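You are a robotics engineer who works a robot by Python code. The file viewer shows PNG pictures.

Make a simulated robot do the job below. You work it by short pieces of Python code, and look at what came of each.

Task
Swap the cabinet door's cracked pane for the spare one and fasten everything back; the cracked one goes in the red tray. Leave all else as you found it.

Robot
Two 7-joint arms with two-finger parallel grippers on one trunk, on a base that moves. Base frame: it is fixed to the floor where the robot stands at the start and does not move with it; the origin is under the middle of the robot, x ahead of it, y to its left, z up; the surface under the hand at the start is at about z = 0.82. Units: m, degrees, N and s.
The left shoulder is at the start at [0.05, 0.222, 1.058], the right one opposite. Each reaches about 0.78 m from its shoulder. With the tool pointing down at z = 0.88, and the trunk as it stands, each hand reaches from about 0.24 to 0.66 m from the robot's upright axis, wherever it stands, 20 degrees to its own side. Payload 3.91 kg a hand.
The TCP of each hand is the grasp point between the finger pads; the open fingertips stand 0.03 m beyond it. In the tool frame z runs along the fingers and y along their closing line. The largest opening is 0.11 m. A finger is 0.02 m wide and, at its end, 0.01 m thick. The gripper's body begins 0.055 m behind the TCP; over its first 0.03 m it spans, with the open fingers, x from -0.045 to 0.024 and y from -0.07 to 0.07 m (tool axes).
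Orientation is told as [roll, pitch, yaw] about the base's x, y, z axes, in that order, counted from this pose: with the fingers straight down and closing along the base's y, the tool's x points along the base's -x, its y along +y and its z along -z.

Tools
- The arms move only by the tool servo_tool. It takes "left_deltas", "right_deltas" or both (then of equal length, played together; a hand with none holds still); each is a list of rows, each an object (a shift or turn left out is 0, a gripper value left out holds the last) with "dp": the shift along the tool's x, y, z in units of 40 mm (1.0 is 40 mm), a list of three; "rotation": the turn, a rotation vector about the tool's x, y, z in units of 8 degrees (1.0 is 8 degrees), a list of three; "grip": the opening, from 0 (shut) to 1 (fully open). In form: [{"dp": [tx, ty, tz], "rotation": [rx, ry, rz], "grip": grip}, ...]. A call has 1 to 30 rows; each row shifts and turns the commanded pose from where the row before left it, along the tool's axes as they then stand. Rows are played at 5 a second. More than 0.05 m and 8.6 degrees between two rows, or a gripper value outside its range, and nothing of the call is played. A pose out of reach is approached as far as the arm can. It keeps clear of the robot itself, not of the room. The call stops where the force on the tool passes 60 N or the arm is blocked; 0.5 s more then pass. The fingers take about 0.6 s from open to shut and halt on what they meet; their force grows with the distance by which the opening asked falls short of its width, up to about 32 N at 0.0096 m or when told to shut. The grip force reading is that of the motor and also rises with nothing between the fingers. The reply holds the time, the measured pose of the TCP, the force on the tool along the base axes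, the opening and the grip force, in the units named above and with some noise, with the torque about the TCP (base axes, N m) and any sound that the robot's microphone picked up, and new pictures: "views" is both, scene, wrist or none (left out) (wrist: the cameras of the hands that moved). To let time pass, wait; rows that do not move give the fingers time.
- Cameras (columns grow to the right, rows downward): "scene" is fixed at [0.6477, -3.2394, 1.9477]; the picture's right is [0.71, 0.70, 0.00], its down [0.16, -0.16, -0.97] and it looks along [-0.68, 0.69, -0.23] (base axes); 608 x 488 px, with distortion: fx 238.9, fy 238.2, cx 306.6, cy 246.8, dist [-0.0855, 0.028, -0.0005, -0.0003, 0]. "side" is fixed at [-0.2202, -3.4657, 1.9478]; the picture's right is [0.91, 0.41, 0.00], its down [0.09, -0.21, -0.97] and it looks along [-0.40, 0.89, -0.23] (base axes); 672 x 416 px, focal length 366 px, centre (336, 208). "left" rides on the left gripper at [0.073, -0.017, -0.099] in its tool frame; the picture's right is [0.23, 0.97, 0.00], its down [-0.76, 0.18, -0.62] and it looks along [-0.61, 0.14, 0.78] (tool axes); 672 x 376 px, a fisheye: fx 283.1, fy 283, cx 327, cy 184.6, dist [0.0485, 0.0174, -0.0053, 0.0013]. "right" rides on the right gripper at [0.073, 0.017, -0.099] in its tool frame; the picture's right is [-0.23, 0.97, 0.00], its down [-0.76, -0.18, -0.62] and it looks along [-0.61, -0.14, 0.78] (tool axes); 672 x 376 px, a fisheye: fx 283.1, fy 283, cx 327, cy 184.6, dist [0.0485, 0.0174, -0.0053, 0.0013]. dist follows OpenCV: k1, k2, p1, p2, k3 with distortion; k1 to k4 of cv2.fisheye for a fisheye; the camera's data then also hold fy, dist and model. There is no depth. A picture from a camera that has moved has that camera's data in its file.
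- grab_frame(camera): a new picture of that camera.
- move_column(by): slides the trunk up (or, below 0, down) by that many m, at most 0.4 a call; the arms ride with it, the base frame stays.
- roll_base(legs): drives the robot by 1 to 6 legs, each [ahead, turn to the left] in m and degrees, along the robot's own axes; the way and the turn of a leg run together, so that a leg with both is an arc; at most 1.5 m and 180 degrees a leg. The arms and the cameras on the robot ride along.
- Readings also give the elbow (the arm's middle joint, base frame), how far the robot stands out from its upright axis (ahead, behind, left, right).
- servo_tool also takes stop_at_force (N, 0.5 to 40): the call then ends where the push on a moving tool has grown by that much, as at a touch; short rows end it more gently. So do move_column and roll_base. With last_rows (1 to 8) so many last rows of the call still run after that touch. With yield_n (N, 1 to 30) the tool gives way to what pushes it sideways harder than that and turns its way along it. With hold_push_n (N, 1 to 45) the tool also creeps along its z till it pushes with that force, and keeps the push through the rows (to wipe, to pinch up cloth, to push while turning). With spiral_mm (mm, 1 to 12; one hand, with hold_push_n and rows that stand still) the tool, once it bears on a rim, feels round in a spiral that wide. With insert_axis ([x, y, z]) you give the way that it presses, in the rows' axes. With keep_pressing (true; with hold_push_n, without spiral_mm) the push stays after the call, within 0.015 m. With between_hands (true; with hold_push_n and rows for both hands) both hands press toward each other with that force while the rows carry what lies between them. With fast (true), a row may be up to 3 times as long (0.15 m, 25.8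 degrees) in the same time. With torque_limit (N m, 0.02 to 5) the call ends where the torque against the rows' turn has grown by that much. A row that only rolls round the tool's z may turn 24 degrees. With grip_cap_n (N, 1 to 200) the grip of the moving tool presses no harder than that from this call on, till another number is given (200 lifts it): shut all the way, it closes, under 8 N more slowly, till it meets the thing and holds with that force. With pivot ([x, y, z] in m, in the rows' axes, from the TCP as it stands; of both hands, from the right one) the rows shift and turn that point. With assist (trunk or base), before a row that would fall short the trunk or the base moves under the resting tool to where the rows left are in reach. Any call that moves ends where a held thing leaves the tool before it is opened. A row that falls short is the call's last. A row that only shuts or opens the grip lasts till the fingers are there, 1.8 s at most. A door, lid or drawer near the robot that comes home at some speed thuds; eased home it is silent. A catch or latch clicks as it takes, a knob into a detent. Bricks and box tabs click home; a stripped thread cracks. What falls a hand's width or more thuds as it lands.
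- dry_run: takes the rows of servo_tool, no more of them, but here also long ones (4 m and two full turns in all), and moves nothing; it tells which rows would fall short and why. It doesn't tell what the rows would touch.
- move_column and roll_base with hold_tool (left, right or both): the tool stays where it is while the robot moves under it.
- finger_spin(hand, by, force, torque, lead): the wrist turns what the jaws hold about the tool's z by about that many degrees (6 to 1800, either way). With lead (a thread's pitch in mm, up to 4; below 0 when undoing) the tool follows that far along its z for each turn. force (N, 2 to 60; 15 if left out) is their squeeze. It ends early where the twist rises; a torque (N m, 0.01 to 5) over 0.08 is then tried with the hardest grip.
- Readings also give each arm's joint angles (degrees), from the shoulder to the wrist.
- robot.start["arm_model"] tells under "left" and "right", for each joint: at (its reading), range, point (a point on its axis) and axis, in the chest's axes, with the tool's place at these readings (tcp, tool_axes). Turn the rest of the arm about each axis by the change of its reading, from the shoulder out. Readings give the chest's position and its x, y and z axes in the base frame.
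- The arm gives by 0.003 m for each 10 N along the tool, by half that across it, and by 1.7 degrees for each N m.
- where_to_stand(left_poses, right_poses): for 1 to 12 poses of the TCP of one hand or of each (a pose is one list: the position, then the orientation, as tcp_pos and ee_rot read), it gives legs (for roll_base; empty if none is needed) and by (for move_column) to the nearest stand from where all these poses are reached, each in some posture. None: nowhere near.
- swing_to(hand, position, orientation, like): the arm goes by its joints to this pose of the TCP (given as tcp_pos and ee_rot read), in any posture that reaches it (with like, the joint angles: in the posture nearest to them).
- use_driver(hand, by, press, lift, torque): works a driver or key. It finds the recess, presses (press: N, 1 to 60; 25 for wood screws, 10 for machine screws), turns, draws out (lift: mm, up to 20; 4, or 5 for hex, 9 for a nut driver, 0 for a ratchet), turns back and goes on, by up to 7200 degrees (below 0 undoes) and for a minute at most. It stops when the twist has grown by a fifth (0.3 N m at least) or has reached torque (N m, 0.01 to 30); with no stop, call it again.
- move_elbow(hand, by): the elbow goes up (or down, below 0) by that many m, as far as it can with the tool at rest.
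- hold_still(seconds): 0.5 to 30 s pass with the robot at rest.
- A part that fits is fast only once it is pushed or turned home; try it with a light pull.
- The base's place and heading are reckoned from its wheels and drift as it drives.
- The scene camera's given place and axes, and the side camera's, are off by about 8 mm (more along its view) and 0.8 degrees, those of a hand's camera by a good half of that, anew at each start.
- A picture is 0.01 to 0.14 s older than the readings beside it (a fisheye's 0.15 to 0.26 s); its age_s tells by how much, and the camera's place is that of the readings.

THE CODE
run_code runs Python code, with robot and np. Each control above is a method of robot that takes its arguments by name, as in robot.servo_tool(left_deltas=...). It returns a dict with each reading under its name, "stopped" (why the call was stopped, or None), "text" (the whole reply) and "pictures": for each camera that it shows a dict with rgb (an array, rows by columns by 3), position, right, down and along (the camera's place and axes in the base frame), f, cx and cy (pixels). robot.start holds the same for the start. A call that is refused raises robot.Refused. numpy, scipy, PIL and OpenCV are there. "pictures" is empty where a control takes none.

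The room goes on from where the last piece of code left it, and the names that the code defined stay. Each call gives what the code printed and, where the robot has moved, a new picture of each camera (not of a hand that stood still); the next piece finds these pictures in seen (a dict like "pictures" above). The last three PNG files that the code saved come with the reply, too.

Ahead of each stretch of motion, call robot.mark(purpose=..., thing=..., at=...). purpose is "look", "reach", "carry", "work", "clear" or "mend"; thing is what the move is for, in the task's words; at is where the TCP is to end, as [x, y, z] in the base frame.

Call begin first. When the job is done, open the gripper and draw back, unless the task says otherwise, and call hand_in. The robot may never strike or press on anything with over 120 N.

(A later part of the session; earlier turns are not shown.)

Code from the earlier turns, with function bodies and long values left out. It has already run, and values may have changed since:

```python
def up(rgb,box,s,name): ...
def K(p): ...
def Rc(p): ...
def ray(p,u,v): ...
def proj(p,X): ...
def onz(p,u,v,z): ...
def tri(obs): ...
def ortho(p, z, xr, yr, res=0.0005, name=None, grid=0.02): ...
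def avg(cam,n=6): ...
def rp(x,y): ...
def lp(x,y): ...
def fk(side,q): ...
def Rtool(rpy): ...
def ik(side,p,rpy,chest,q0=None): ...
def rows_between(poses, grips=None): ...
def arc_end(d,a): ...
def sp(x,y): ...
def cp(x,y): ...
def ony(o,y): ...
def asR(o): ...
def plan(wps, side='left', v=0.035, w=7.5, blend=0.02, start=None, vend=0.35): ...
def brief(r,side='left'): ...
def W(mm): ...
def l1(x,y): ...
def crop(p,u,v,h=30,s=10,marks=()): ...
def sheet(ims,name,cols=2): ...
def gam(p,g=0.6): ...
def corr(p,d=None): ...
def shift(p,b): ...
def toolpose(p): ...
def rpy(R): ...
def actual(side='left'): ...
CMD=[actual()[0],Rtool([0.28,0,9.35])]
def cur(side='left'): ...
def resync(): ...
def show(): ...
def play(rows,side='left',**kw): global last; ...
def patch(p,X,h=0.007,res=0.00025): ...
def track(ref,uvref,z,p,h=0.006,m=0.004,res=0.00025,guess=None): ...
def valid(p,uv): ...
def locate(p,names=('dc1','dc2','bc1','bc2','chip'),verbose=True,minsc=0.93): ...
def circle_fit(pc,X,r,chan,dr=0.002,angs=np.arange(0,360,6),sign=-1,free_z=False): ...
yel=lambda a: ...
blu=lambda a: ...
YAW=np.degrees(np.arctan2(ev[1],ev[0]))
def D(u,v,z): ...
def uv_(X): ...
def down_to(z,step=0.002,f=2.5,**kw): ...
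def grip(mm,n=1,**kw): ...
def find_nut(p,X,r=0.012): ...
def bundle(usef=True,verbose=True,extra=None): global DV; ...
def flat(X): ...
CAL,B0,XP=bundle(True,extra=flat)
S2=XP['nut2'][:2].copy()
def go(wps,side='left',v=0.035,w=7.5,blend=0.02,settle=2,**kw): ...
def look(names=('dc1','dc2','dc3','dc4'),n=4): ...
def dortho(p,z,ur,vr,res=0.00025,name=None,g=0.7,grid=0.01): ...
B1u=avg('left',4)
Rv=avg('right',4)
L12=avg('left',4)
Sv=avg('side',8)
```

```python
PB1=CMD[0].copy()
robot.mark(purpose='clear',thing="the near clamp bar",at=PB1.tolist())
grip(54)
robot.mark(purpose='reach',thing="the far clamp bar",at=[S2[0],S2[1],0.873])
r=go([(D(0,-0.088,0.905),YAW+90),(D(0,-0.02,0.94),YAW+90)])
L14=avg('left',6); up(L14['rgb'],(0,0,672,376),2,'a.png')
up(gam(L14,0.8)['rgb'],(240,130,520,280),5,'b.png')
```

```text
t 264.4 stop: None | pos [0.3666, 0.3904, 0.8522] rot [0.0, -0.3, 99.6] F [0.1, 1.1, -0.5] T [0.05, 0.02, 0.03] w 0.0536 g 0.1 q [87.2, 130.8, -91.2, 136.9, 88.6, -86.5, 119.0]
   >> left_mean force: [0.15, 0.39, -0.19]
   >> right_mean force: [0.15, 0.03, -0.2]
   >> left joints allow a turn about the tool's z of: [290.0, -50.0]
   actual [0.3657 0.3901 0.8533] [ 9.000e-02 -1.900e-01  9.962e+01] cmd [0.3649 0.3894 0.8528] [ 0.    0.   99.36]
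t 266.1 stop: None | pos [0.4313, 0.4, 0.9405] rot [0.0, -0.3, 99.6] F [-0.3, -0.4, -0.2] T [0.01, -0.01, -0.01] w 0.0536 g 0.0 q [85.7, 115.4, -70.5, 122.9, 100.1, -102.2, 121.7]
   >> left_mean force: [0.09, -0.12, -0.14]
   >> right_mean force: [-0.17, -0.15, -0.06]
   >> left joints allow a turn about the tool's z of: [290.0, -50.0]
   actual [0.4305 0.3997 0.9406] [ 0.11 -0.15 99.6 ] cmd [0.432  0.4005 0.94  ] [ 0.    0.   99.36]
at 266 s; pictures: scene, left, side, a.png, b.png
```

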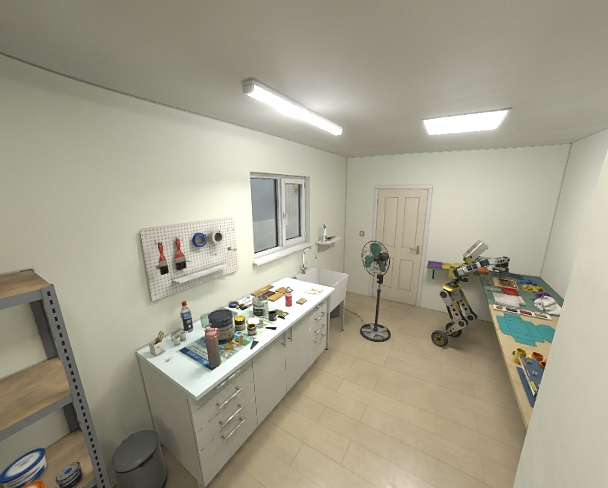

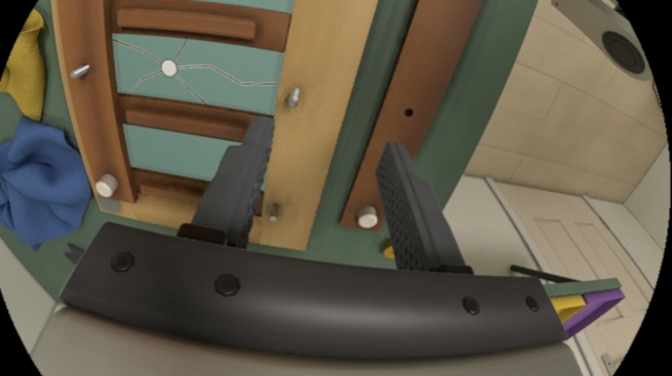

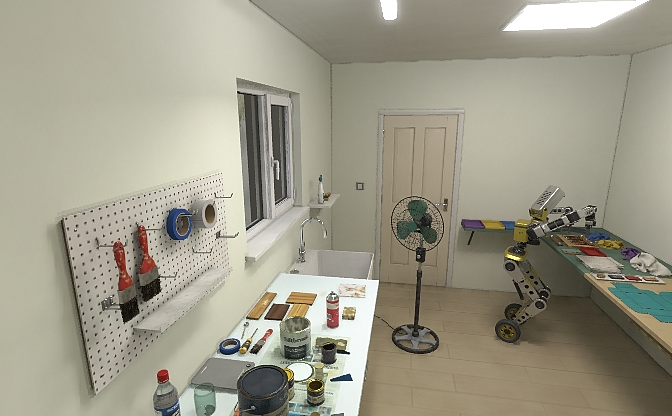

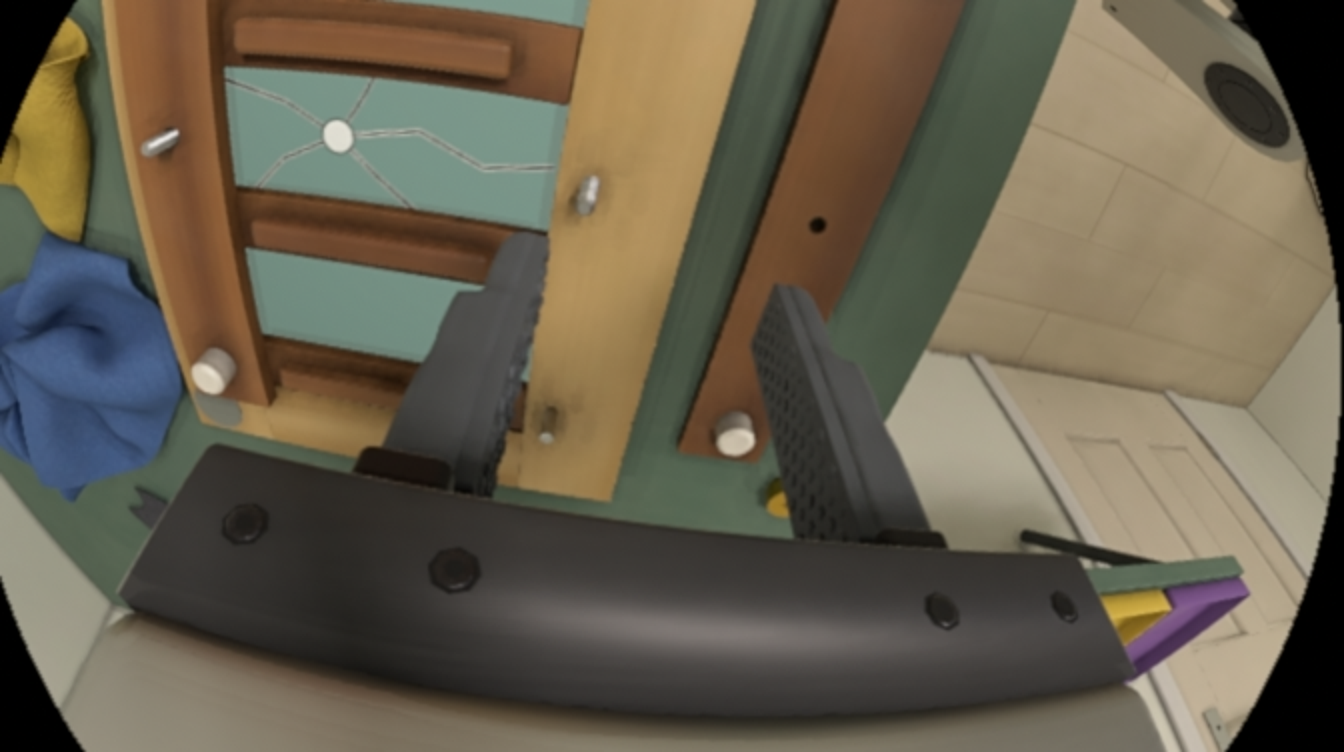

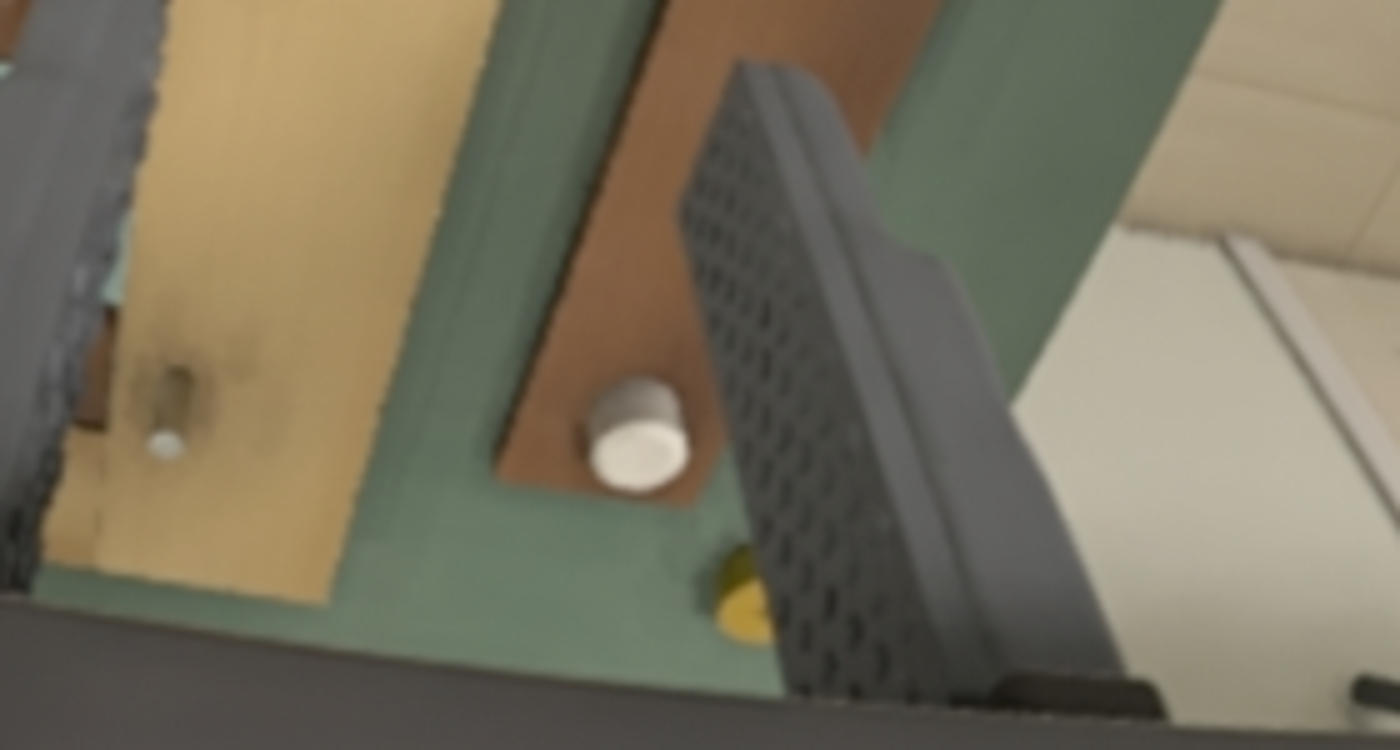

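```python
q=locate(L14,('dc2','dc4','chip','fb2','knob4')); pc=corr(q)
for z in (0.8413,0.855,0.858,0.861): print(z,'pin base',uv_(onz(pc,240+178/5,130+378/5-.4,z)),'pin top',uv_(onz(pc,240+165/5-.4,130+443/5-.4,z)))
zb=0.8297
print('hole',uv_(onz(pc,408.7,112.3,zb)),'corners',uv_(onz(pc,240+496/5-.4,130+476/5-.4,zb)),uv_(onz(pc,240+697/5-.4,130+507/5-.4,zb)))
print('cap top',[uv_(onz(pc,240+639/5-.4,130+454/5-.4,zb+h)) for h in (0.0125,0.0135,0.0145)])
sheet([dortho(pc,zb,(0.07,0.15),(-0.13,-0.05),0.000125),dortho(pc,zb+0.0135,(0.07,0.15),(-0.13,-0.05),0.000125)],'a.png')
dortho(pc,0.8413,(-0.06,0.18),(-0.045,0.21),0.00025,'b.png');
```

```text
located [0.4307 0.3996 0.9394] [ 0.12 -0.12 99.66] reported [0.4305 0.3997 0.9406] cmd [0.432  0.4005 0.94  ] cost 5.1 [('dc4', np.float32(0.99)), ('chip', np.float32(0.99)), ('knob4', np.float32(0.96))]
0.8413 pin base [1.098e-01 1.000e-04] pin top [0.1275 0.0011]
0.855 pin base [ 0.0967 -0.0001] pin top [0.1131 0.0008]
0.858 pin base [ 0.0939 -0.0001] pin top [0.11   0.0007]
0.861 pin base [ 0.091  -0.0002] pin top [0.1068 0.0007]
hole [-0.0001 -0.0881] corners [ 0.1339 -0.0667] [ 0.1344 -0.1114]
cap top [array([ 0.1094, -0.088 ]), array([ 0.1084, -0.0876]), array([ 0.1075, -0.0871])]
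at 266 s; pictures: a.png, b.png
```

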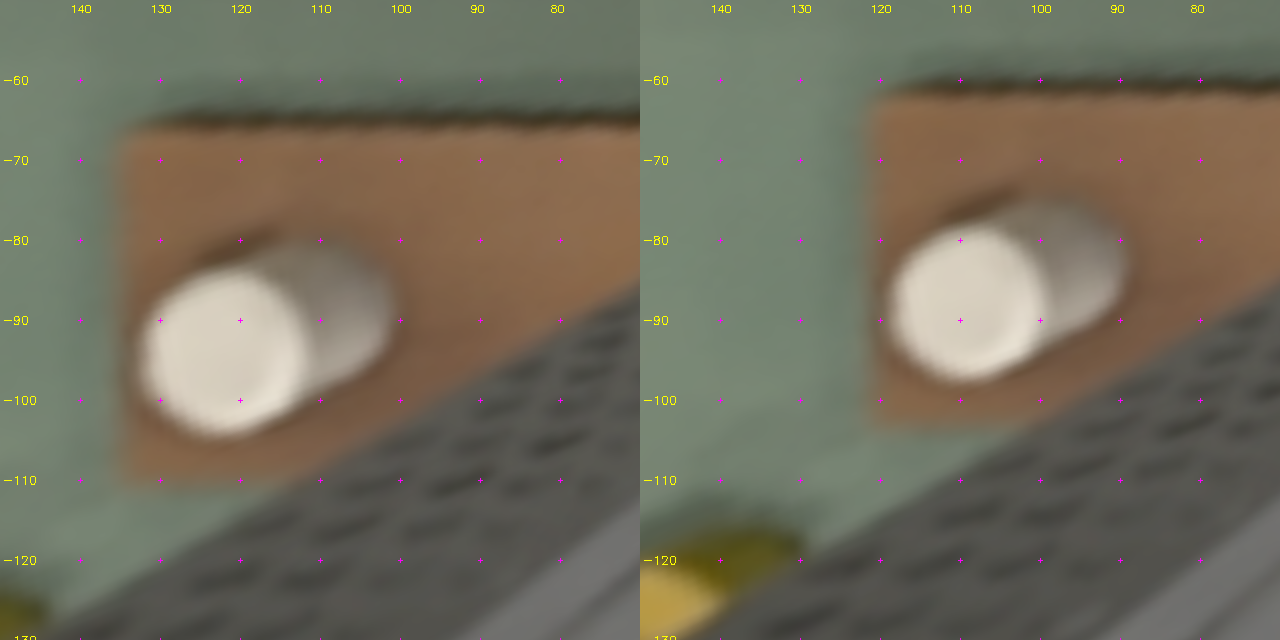

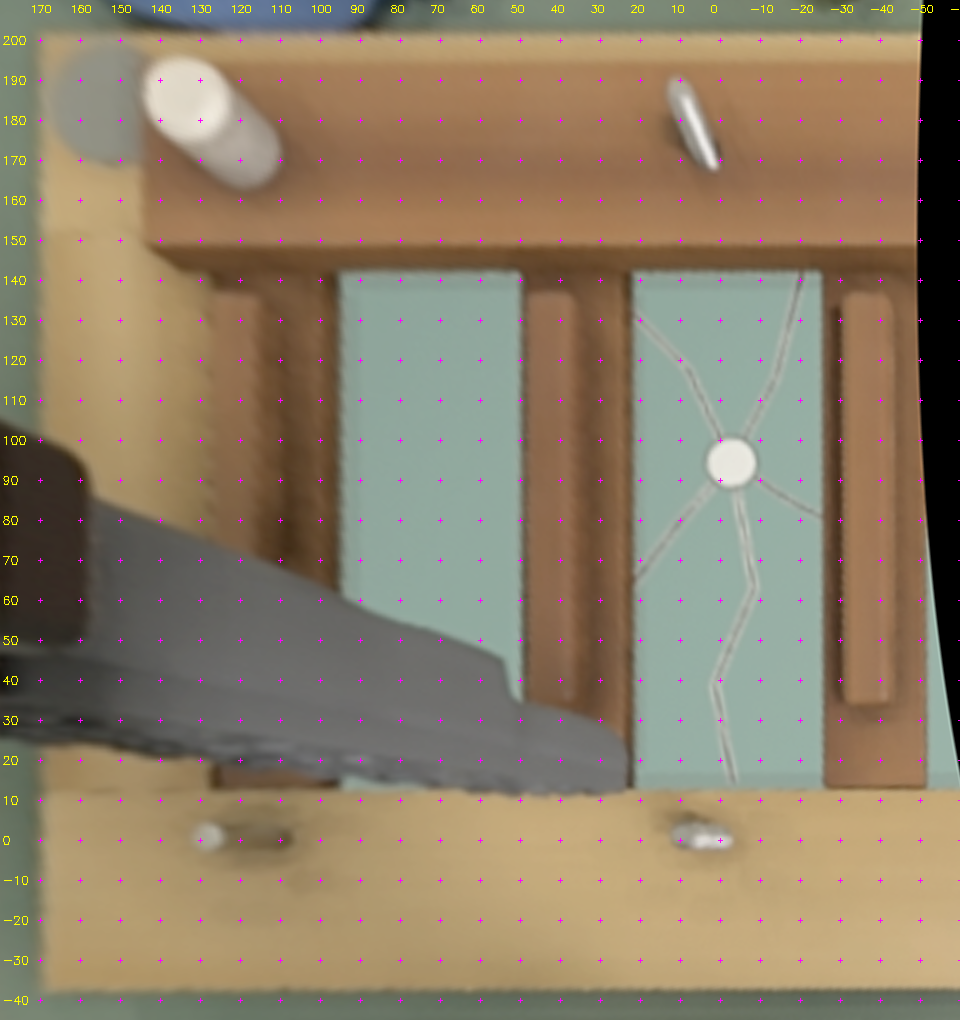

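```python
YB=YAW+90
K3=XP['knob3'][:2].copy(); K4=XP['knob4'][:2].copy()
wps=[(np.r_[K3,0.925],YB,W(34)),(np.r_[K3,0.899],YB,None,0.02)]
chk=wps+[(D(-0.153,0.10,0.90),YB),(D(-0.153,0.10,0.873),YB),(np.r_[K4,0.92],YB),(np.r_[K4,0.882],YB),(D(0.153,0.10,0.873),YB)]
print(robot.dry_run(left_deltas=rows_between([cur()]+[(np.array(w[0]),asR(w[1])) for w in chk]))['text'])
robot.mark(purpose='reach',thing="the far bar's right cap",at=[K3[0],K3[1],0.882])
r=go(wps)
L15=avg('left',4); up(L15['rgb'],(0,0,672,376),2,'a.png')
def find_cap(p,X,r=0.0092,chan=blu):
    for dr in (0.004,0.002,0.0012):
        c,e=circle_fit(p,X,r,chan,dr=dr); X=np.array([c[0],c[1],X[2]])
    return X,c[2],e
pc=corr(L15); X,rr,e=find_cap(pc,np.r_[K3,0.8630]); print(X.round(4),uv_(X),rr,e)
sheet([dortho(pc,0.8503,(-0.15,-0.07),(0.123,0.203),0.000125),dortho(pc,0.863,(-0.15,-0.07),(0.123,0.203),0.000125)],'b.png')
```

```text
every row is in reach
t 268.4 stop: None | pos [0.6331, 0.3213, 0.897] rot [-0.1, 0.0, 99.4] F [0.1, 0.2, 0.2] T [0.0, -0.01, 0.0] w 0.0334 g 0.0 q [81.6, 73.4, -73.7, 89.4, 87.4, -98.2, 128.2]
   >> left_mean force: [-0.16, 0.11, 0.04]
   >> right_mean force: [0.06, -0.27, 0.2]
   >> left joints allow a turn about the tool's z of: [300.0, -40.0]
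   actual [0.6313 0.3215 0.8978] [5.000e-02 1.000e-02 9.958e+01] cmd [0.6309 0.3216 0.899 ] [ 0.    0.   99.36]
[0.633  0.3209 0.863 ] [-0.1112  0.1653] 0.008972901264856536 5.583102526081438e-05
at 268 s; pictures: scene, left, side, a.png, b.png
```

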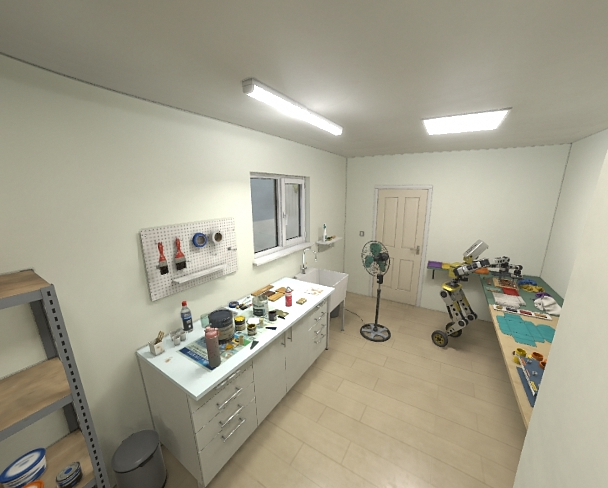

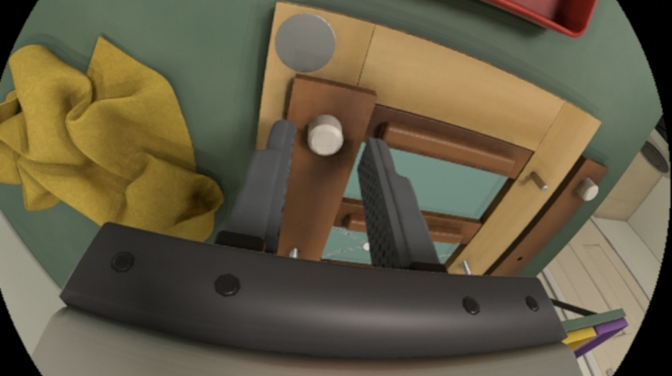

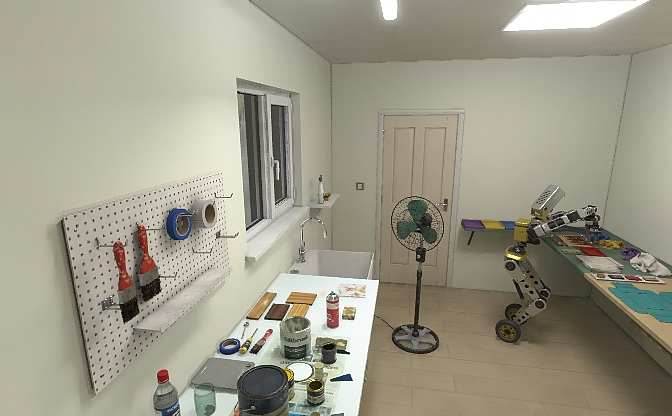

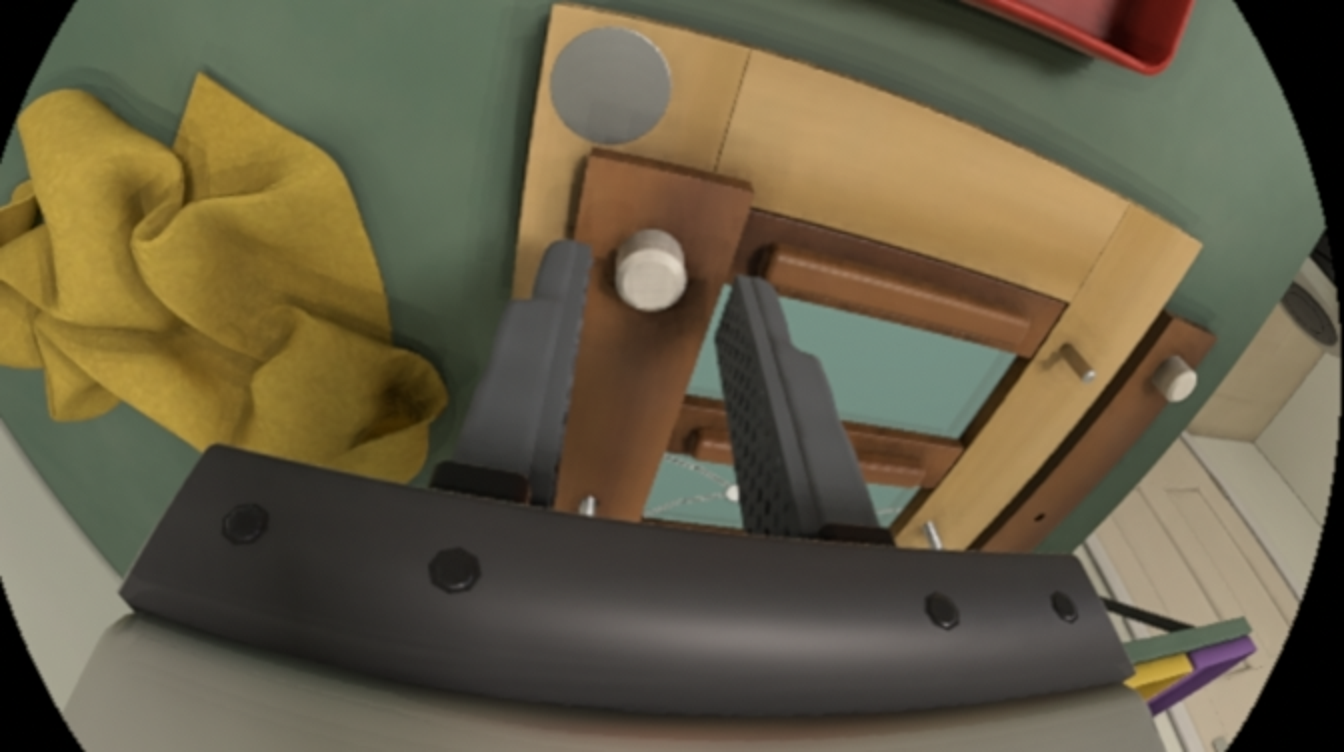

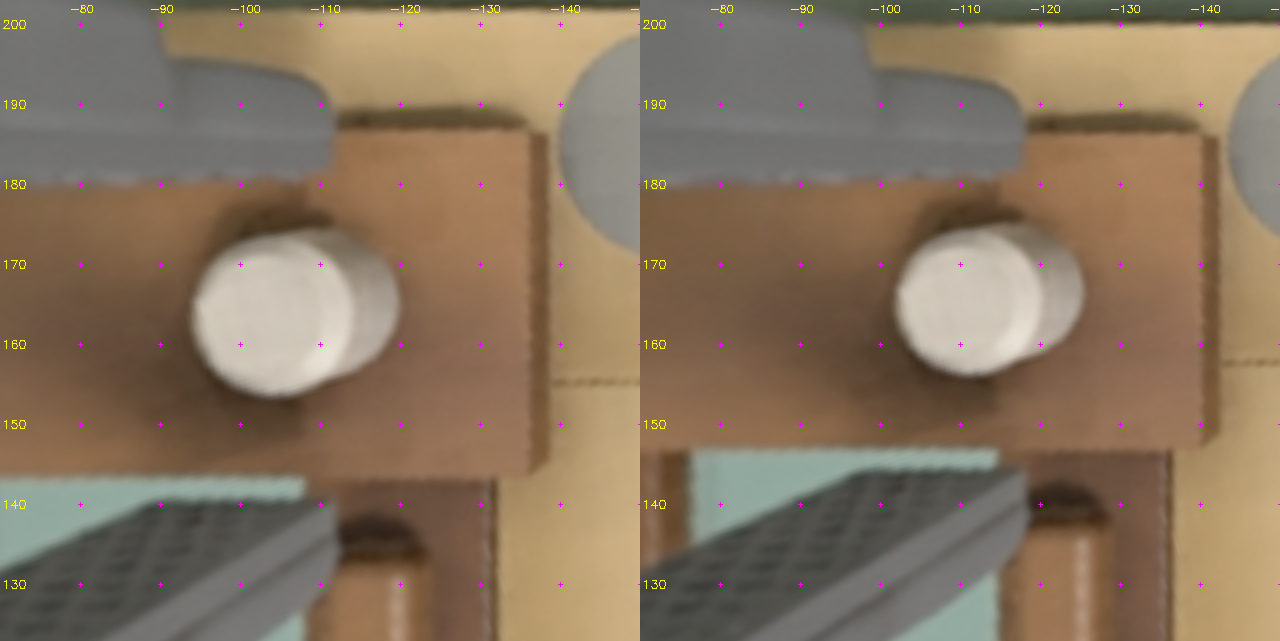

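```python
def aim(p,X,z):
    t,R=toolpose(p); ax=t+R[:,2]*(X[2]-t[2])/R[2,2]; d=np.array(X[:2])-ax[:2]; print('   offset mm',(d*1000).round(1))
    return np.r_[CMD[0][:2]+d,z]
T=aim(L15,X,0.8828)
r=go([(T,YB,W(28),0.01)],settle=0)
r=grip(0,2)
K3ref=avg('left',4); K3cmd=CMD[0].copy()
robot.mark(purpose='work',thing="pull the right cap off its pin",at=[T[0],T[1],0.90])
r=go([(T+[0,0,0.016],YB,None,0.004)],stop_at_force=20)
L16=avg('left',4); up(L16['rgb'],(200,60,460,260),5,'b.png')
```

```text
offset mm [ 1.7 -0.6]
t 269.4 stop: None | pos [0.6346, 0.3221, 0.8811] rot [-0.1, -0.1, 99.5] F [0.2, 0.4, 0.1] T [0.0, -0.01, 0.0] w 0.0284 g 0.1 q [79.7, 73.3, -74.2, 89.3, 86.9, -95.8, 128.2]
   >> left joints allow a turn about the tool's z of: [300.0, -40.0]
   actual [0.6335 0.3208 0.8825] [-1.000e-02  0.000e+00  9.958e+01] cmd [0.6326 0.321  0.8828] [ 0.    0.   99.36]
t 270.2 stop: None | pos [0.6345, 0.322, 0.8811] rot [0.0, -0.1, 99.5] F [0.2, -0.2, -0.8] T [-0.01, 0.02, -0.01] w 0.0174 g 32.1 q [79.7, 73.3, -74.2, 89.3, 86.9, -95.8, 128.2]
   >> left_mean force: [0.11, 0.0, 0.05]
   >> right_mean force: [0.24, 0.17, 0.04]
   >> left joints allow a turn about the tool's z of: [300.0, -40.0]
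   actual [0.6332 0.3207 0.8825] [2.000e-02 1.000e-02 9.956e+01] cmd [0.6326 0.321  0.8828] [ 0.    0.   99.36]
t 272.0 stop: None | pos [0.6339, 0.3221, 0.8986] rot [-0.1, 0.0, 99.5] F [-0.7, -0.6, 0.4] T [-0.02, 0.01, 0.06] w 0.0174 g 32.5 q [81.2, 73.1, -73.1, 89.1, 87.2, -98.4, 128.2]
   >> left_mean force: [0.43, 0.38, 0.04]
   >> right_mean force: [0.07, 0.56, 0.15]
   >> left joints allow a turn about the tool's z of: [300.0, -40.0]
   >> heard: pop
   actual [0.6325 0.322  0.8988] [-2.000e-02  1.000e-01  9.953e+01] cmd [0.6326 0.321  0.8988] [ 0.    0.   99.36]
at 272 s; pictures: scene, left, side, b.png
```

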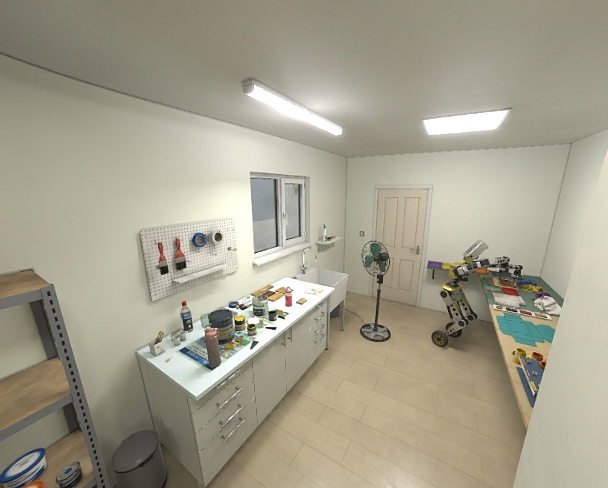

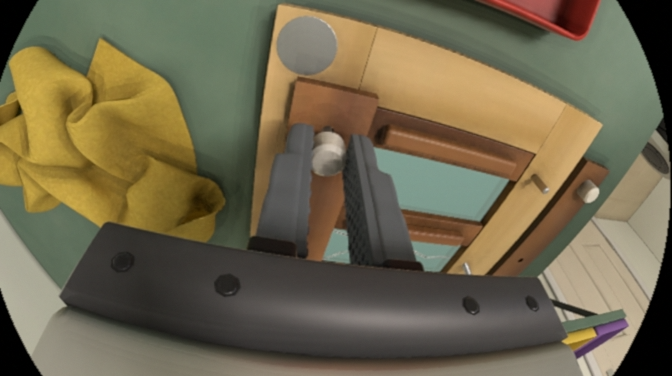

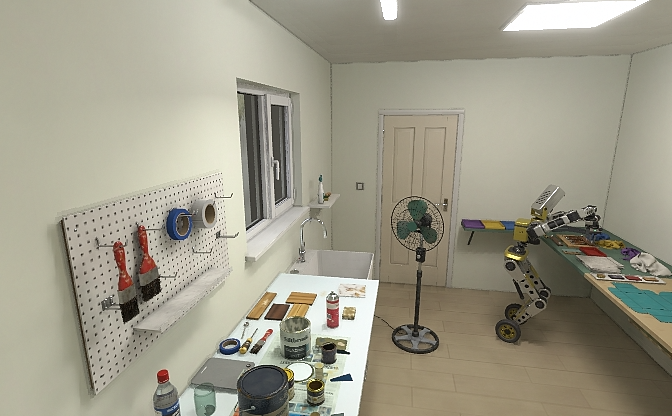

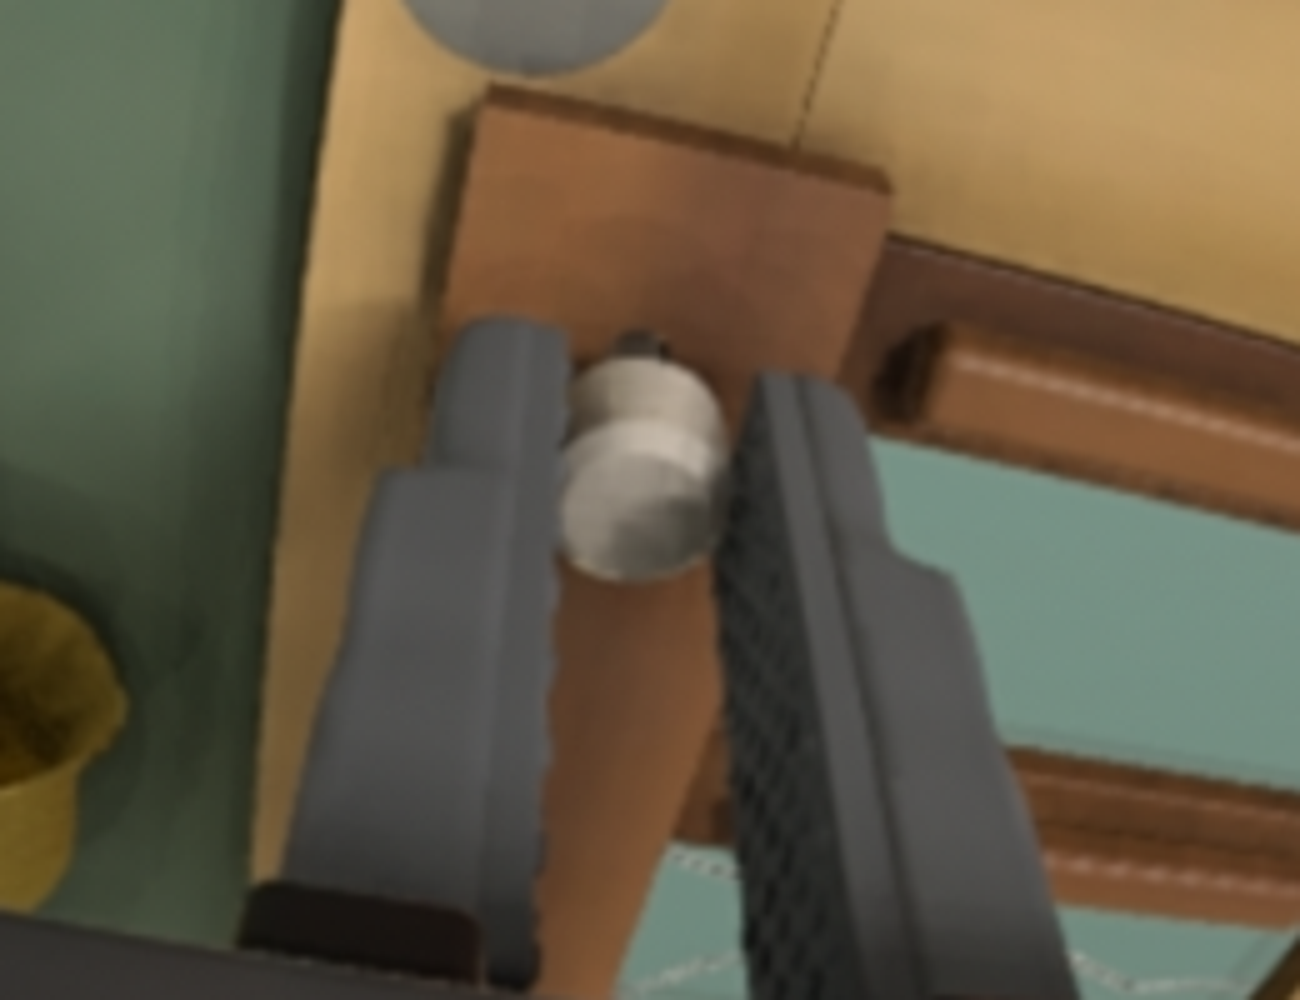

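```python
PK3=D(-0.151,0.105,0.879)
robot.mark(purpose='carry',thing="the far bar's right cap",at=[PK3[0],PK3[1],0.874])
r=go([(np.r_[CMD[0][:2],0.903],YB),(np.r_[PK3[:2],0.903],YB),(PK3,YB,None,0.015)],v=0.025,settle=0)
r=down_to(0.870); PK3=CMD[0].copy(); print(PK3)
assert r['stopped']
robot.mark(purpose='clear',thing="the far bar's right cap",at=PK3.tolist())
grip(32)
robot.mark(purpose='reach',thing="the far bar's left cap",at=[K4[0],K4[1],0.882])
r=go([(np.r_[PK3[:2],0.918],YB),(np.r_[K4+[0.001,0],0.92],YB),(np.r_[K4+[0.001,0],0.899],YB,None,0.02)])
L17=avg('left',4); up(L17['rgb'],(0,0,672,376),2,'a.png')
X,rr,e=find_cap(corr(L17),np.r_[K4,0.8630]); print(X.round(4),uv_(X),rr,e); T=aim(L17,X,0.8825)
```

```text
t 273.5 stop: None | pos [0.5819, 0.2724, 0.8774] rot [0.0, -0.1, 99.5] F [0.5, 0.2, 0.2] T [-0.01, -0.01, -0.01] w 0.0174 g 32.1 q [77.0, 76.9, -73.1, 106.8, 88.4, -95.0, 142.1]
   >> left joints allow a turn about the tool's z of: [310.0, -30.0]
   actual [0.5806 0.2735 0.8792] [-1.100e-01 -7.000e-02  9.958e+01] cmd [0.5799 0.2718 0.879 ] [ 0.    0.   99.36]
t 275.2 stop: stopped in row 5 (left hand): the force on the tool changed by as much as was asked; the commanded pose now lies on the row's line, as far along as the tool got | pos [0.5816, 0.2725, 0.8727] rot [-0.1, -0.1, 99.5] F [0.6, 0.5, 0.3] T [-0.03, 0.01, 0.02] w 0.0174 g 32.0 q [76.3, 76.9, -73.3, 106.8, 88.0, -94.1, 142.1]
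   >> left joints allow a turn about the tool's z of: [310.0, -30.0]
   >> stopped in row 5 (left hand): the force on the tool changed by as much as was asked; the commanded pose now lies on the row's line, as far along as the tool got
   actual [0.5807 0.2715 0.8729] [-5.000e-02  5.000e-02  9.959e+01] cmd [0.5807 0.2715 0.8729] [-5.000e-02  5.000e-02  9.959e+01]
[0.57993119 0.27180239 0.87281077]
t 275.7 stop: None | pos [0.5816, 0.2724, 0.8727] rot [0.0, -0.1, 99.5] F [-0.1, 1.0, -0.4] T [0.02, 0.01, -0.01] w 0.0319 g 0.2 q [76.3, 76.9, -73.2, 106.8, 88.0, -94.1, 142.1]
   >> left_mean force: [-0.12, -0.07, 0.06]
   >> right_mean force: [-0.06, 0.04, -0.03]
   >> left joints allow a turn about the tool's z of: [310.0, -30.0]
   actual [0.5807 0.2715 0.8729] [-4.000e-02  5.000e-02  9.958e+01] cmd [0.5799 0.2718 0.8728] [ 0.    0.   99.36]
t 278.4 stop: None | pos [0.5969, 0.5395, 0.8996] rot [0.0, -0.1, 99.4] F [0.0, 0.2, -0.3] T [-0.02, 0.0, 0.01] w 0.0319 g 0.1 q [75.1, 85.2, -66.2, 62.7, 84.7, -97.4, 89.6]
   >> left_mean force: [0.04, -0.39, 0.15]
   >> right_mean force: [-0.2, -0.12, -0.16]
   >> left joints allow a turn about the tool's z of: [260.0, -80.0]
   actual [0.5946 0.5388 0.9017] [ 2.000e-02 -1.000e-01  9.946e+01] cmd [0.5956 0.5376 0.899 ] [ 0.    0.   99.36]
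[0.5955 0.5404 0.863 ] [0.1115 0.164 ] 0.00921725271109588 6.786783756207622e-05
   offset mm [0.9 1.5]
at 278 s; pictures: scene, left, side, a.png
```

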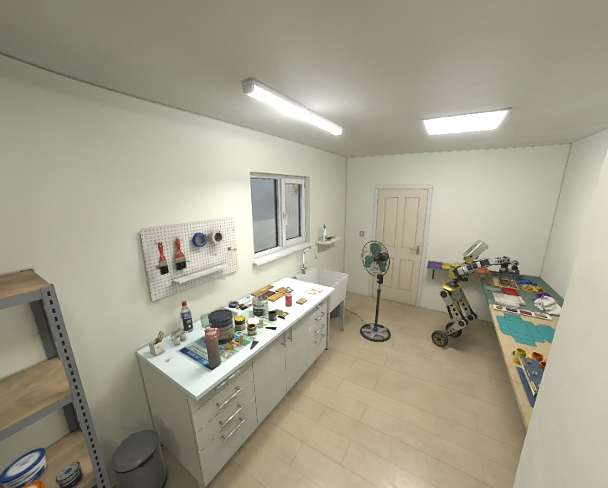

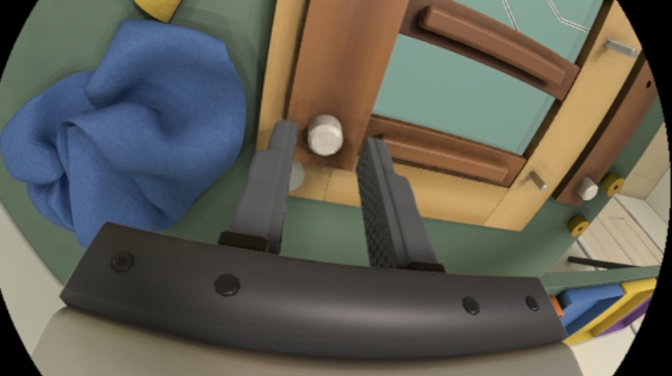

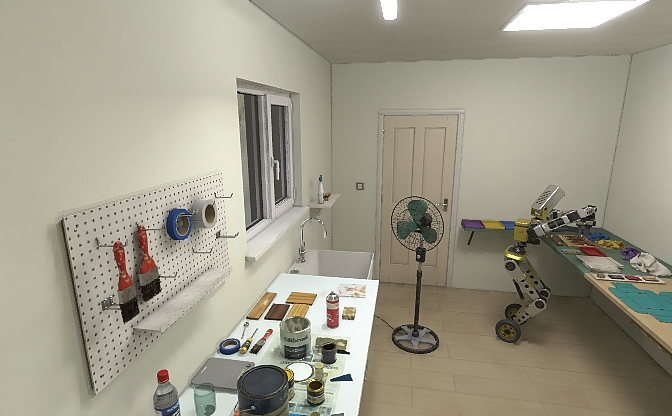

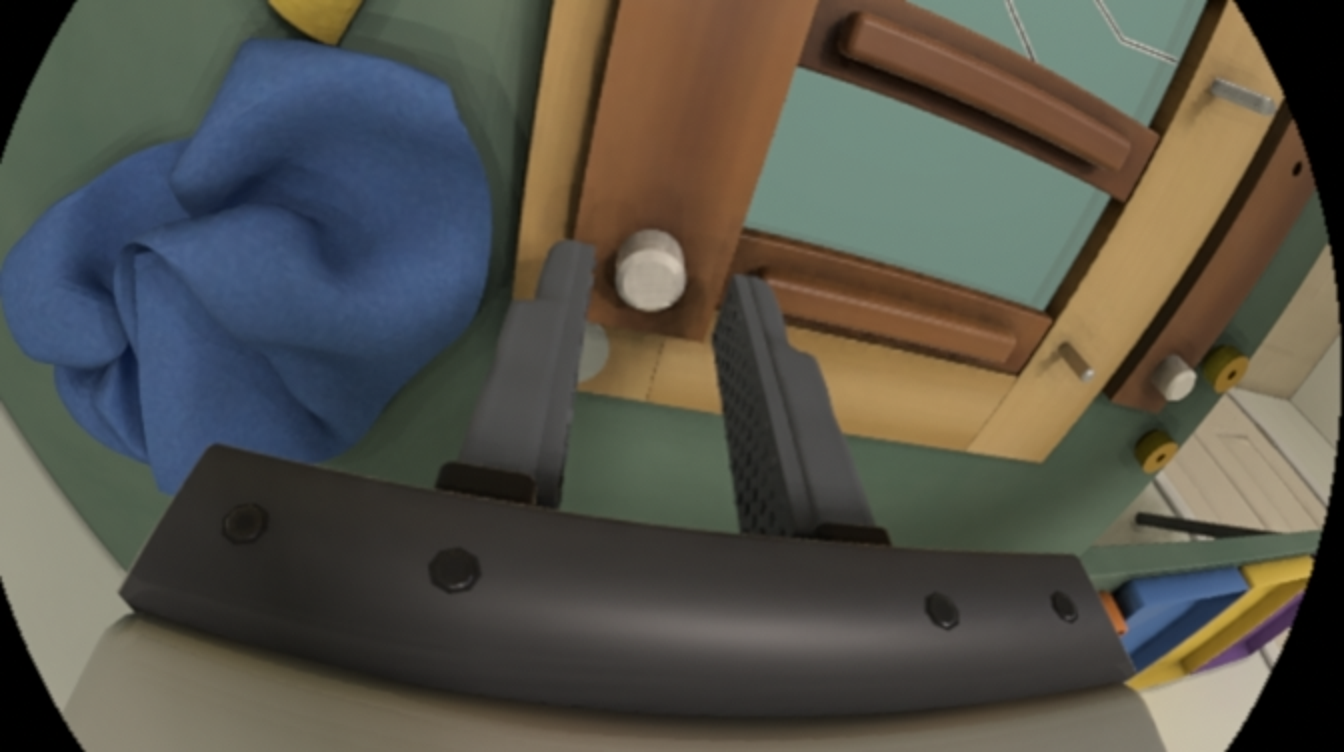

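```python
def sized(p,X,r0,finder):
    X=np.array(X,float)
    for _ in range(3):
        Xn,rr,e=finder(p,X); X=p['position']+(Xn-p['position'])*r0/rr
    return X,e
X,e=sized(corr(L17),np.r_[K4,0.863],0.00898,find_cap); print(X.round(4),e,'hand above cap top',toolpose(L17)[0][2]-X[2])
T=aim(L17,X,CMD[0][2]-(toolpose(L17)[0][2]-X[2])+0.0192); print(T)
r=go([(T,YB,W(28),0.01)],settle=0)
r=grip(0,2)
K4ref=avg('left',4); K4cmd=CMD[0].copy()
robot.mark(purpose='work',thing="pull the left cap off its pin",at=[T[0],T[1],0.90])
r=go([(T+[0,0,0.016],YB,None,0.004)],stop_at_force=20,settle=0)
assert not r['stopped'] and 'pop' in r['text']
PK4=D(0.151,0.105,0.879)
robot.mark(purpose='carry',thing="the far bar's left cap",at=[PK4[0],PK4[1],0.874])
r=go([(np.r_[CMD[0][:2],0.903],YB),(np.r_[PK4[:2],0.903],YB),(PK4,YB,None,0.015)],v=0.025,settle=0)
r=down_to(0.869); PK4=CMD[0].copy(); print(PK4)
```

```text
[0.5962 0.5386 0.8664] 8.265233355372013e-05 hand above cap top 0.035294385529406225
   offset mm [ 1.6 -0.3]
[0.59726547 0.53733592 0.88290561]
t 279.7 stop: None | pos [0.5989, 0.5375, 0.8831] rot [0.0, -0.1, 99.4] F [-0.2, -0.4, -0.1] T [-0.01, -0.01, -0.02] w 0.0282 g 0.0 q [73.0, 85.1, -67.1, 62.6, 85.9, -94.5, 89.8]
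   >> left joints allow a turn about the tool's z of: [260.0, -80.0]
   actual [0.5979 0.5383 0.8839] [9.00e-02 2.00e-02 9.94e+01] cmd [0.5973 0.5373 0.8829] [ 0.    0.   99.36]
t 280.4 stop: None | pos [0.5986, 0.5375, 0.883] rot [0.0, -0.1, 99.5] F [-1.2, -1.0, 0.0] T [0.0, 0.02, 0.02] w 0.0174 g 31.8 q [72.9, 85.1, -67.1, 62.6, 86.0, -94.5, 89.8]
   >> left_mean force: [-0.9, -0.29, 0.22]
   >> right_mean force: [0.61, 0.19, -0.07]
   >> left joints allow a turn about the tool's z of: [260.0, -80.0]
   actual [0.5976 0.5381 0.8838] [1.300e-01 2.000e-02 9.943e+01] cmd [0.5973 0.5373 0.8829] [ 0.    0.   99.36]
t 281.9 stop: None | pos [0.5995, 0.5384, 0.8987] rot [0.0, -0.1, 99.4] F [0.4, -0.2, 0.3] T [-0.03, -0.02, -0.01] w 0.0174 g 31.9 q [74.7, 84.7, -65.6, 62.4, 84.4, -97.5, 89.7]
   >> left joints allow a turn about the tool's z of: [260.0, -80.0]
   >> heard: pop
   actual [0.5976 0.5375 0.8997] [ 7.000e-02 -2.000e-02  9.946e+01] cmd [0.5973 0.5373 0.8989] [ 0.    0.   99.36]
t 283.5 stop: None | pos [0.5326, 0.5698, 0.8796] rot [0.0, 0.0, 99.4] F [0.5, -0.6, 0.1] T [0.04, -0.03, -0.01] w 0.0174 g 32.0 q [71.0, 98.4, -71.9, 72.2, 92.8, -90.1, 86.9]
   >> left joints allow a turn about the tool's z of: [260.0, -80.0]
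   actual [0.5304 0.5692 0.8805] [-6.000e-02 -4.000e-02  9.952e+01] cmd [0.5308 0.5698 0.879 ] [ 0.    0.   99.36]
t 285.2 stop: stopped in row 6 (left hand): the force on the tool changed by as much as was asked; the commanded pose now lies on the row's line, as far along as the tool got | pos [0.5315, 0.5708, 0.8726] rot [0.0, -0.1, 99.4] F [0.7, -0.2, -0.2] T [-0.01, 0.03, -0.01] w 0.0174 g 32.1 q [70.5, 98.5, -72.7, 72.1, 93.2, -89.0, 86.8]
   >> left joints allow a turn about the tool's z of: [250.0, -80.0]
   >> stopped in row 6 (left hand): the force on the tool changed by as much as was asked; the commanded pose now lies on the row's line, as far along as the tool got
   actual [0.5308 0.5706 0.8743] [-2.000e-02 -1.000e-02  9.947e+01] cmd [0.5308 0.5706 0.8743] [-2.000e-02 -1.000e-02  9.947e+01]
[0.53082476 0.5697832  0.87345918]
at 285 s; pictures: scene, left, side
```

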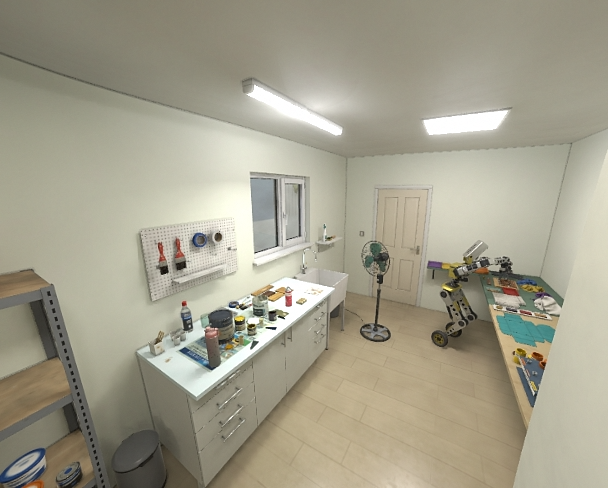

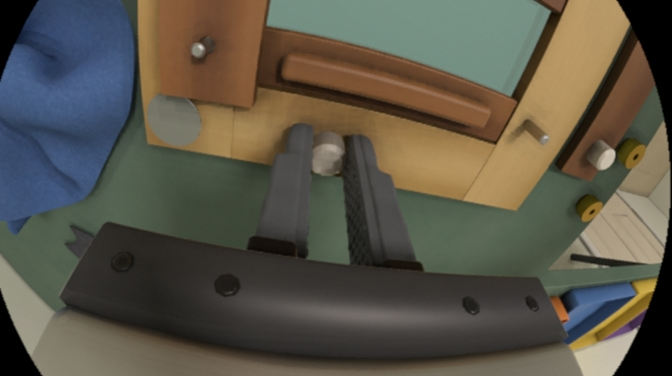

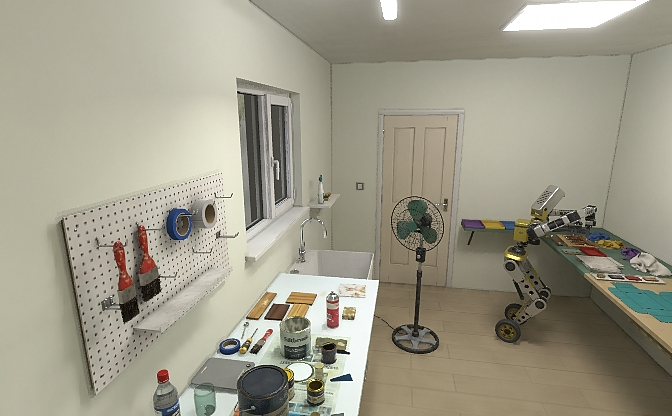

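```python
L18=avg('left',4)
robot.mark(purpose='clear',thing="the far bar's left cap",at=PK4.tolist())
grip(32)
robot.mark(purpose='reach',thing="the far clamp bar",at=[S2[0],S2[1],0.873])
S2c=S2+[0.0012,0]
r=go([(np.r_[PK4[:2],0.915],YB,W(36)),(np.r_[S2c,0.915],YB,W(58)),(np.r_[S2c,0.888],YB,None,0.02)])
L19=avg('left',4)
sheet([crop(gam(L19,0.7),326,146,24,14),crop(gam(L18,0.7),203,47,24,14)],'a.png')
dortho(corr(L19),0.8503,(-0.08,0.1),(0.12,0.21),0.00015,'b.png');
```

```text
t 285.7 stop: None | pos [0.5316, 0.5707, 0.8726] rot [0.0, -0.1, 99.4] F [0.3, 0.1, -0.4] T [0.0, -0.03, -0.01] w 0.0318 g 0.0 q [70.5, 98.5, -72.7, 72.2, 93.2, -89.0, 86.8]
   >> left_mean force: [-0.27, 0.23, 0.19]
   >> right_mean force: [-0.07, 0.13, 0.03]
   >> left joints allow a turn about the tool's z of: [250.0, -80.0]
   actual [0.5308 0.5706 0.8743] [-1.000e-02 -1.000e-02  9.946e+01] cmd [0.5308 0.5698 0.8735] [ 0.    0.   99.36]
t 288.1 stop: None | pos [0.6171, 0.4311, 0.8873] rot [-0.1, -0.2, 99.6] F [0.6, -0.1, -0.4] T [0.01, 0.01, -0.03] w 0.058 g 0.0 q [70.6, 82.2, -63.0, 80.6, 85.9, -97.3, 110.3]
   >> left_mean force: [0.07, -0.02, 0.27]
   >> right_mean force: [0.2, -0.06, 0.12]
   >> left joints allow a turn about the tool's z of: [280.0, -60.0]
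   actual [0.6148 0.4306 0.888 ] [-7.000e-02 -1.200e-01  9.952e+01] cmd [0.6144 0.4303 0.888 ] [ 0.    0.   99.36]
at 288 s; pictures: scene, left, side, a.png, b.png
```

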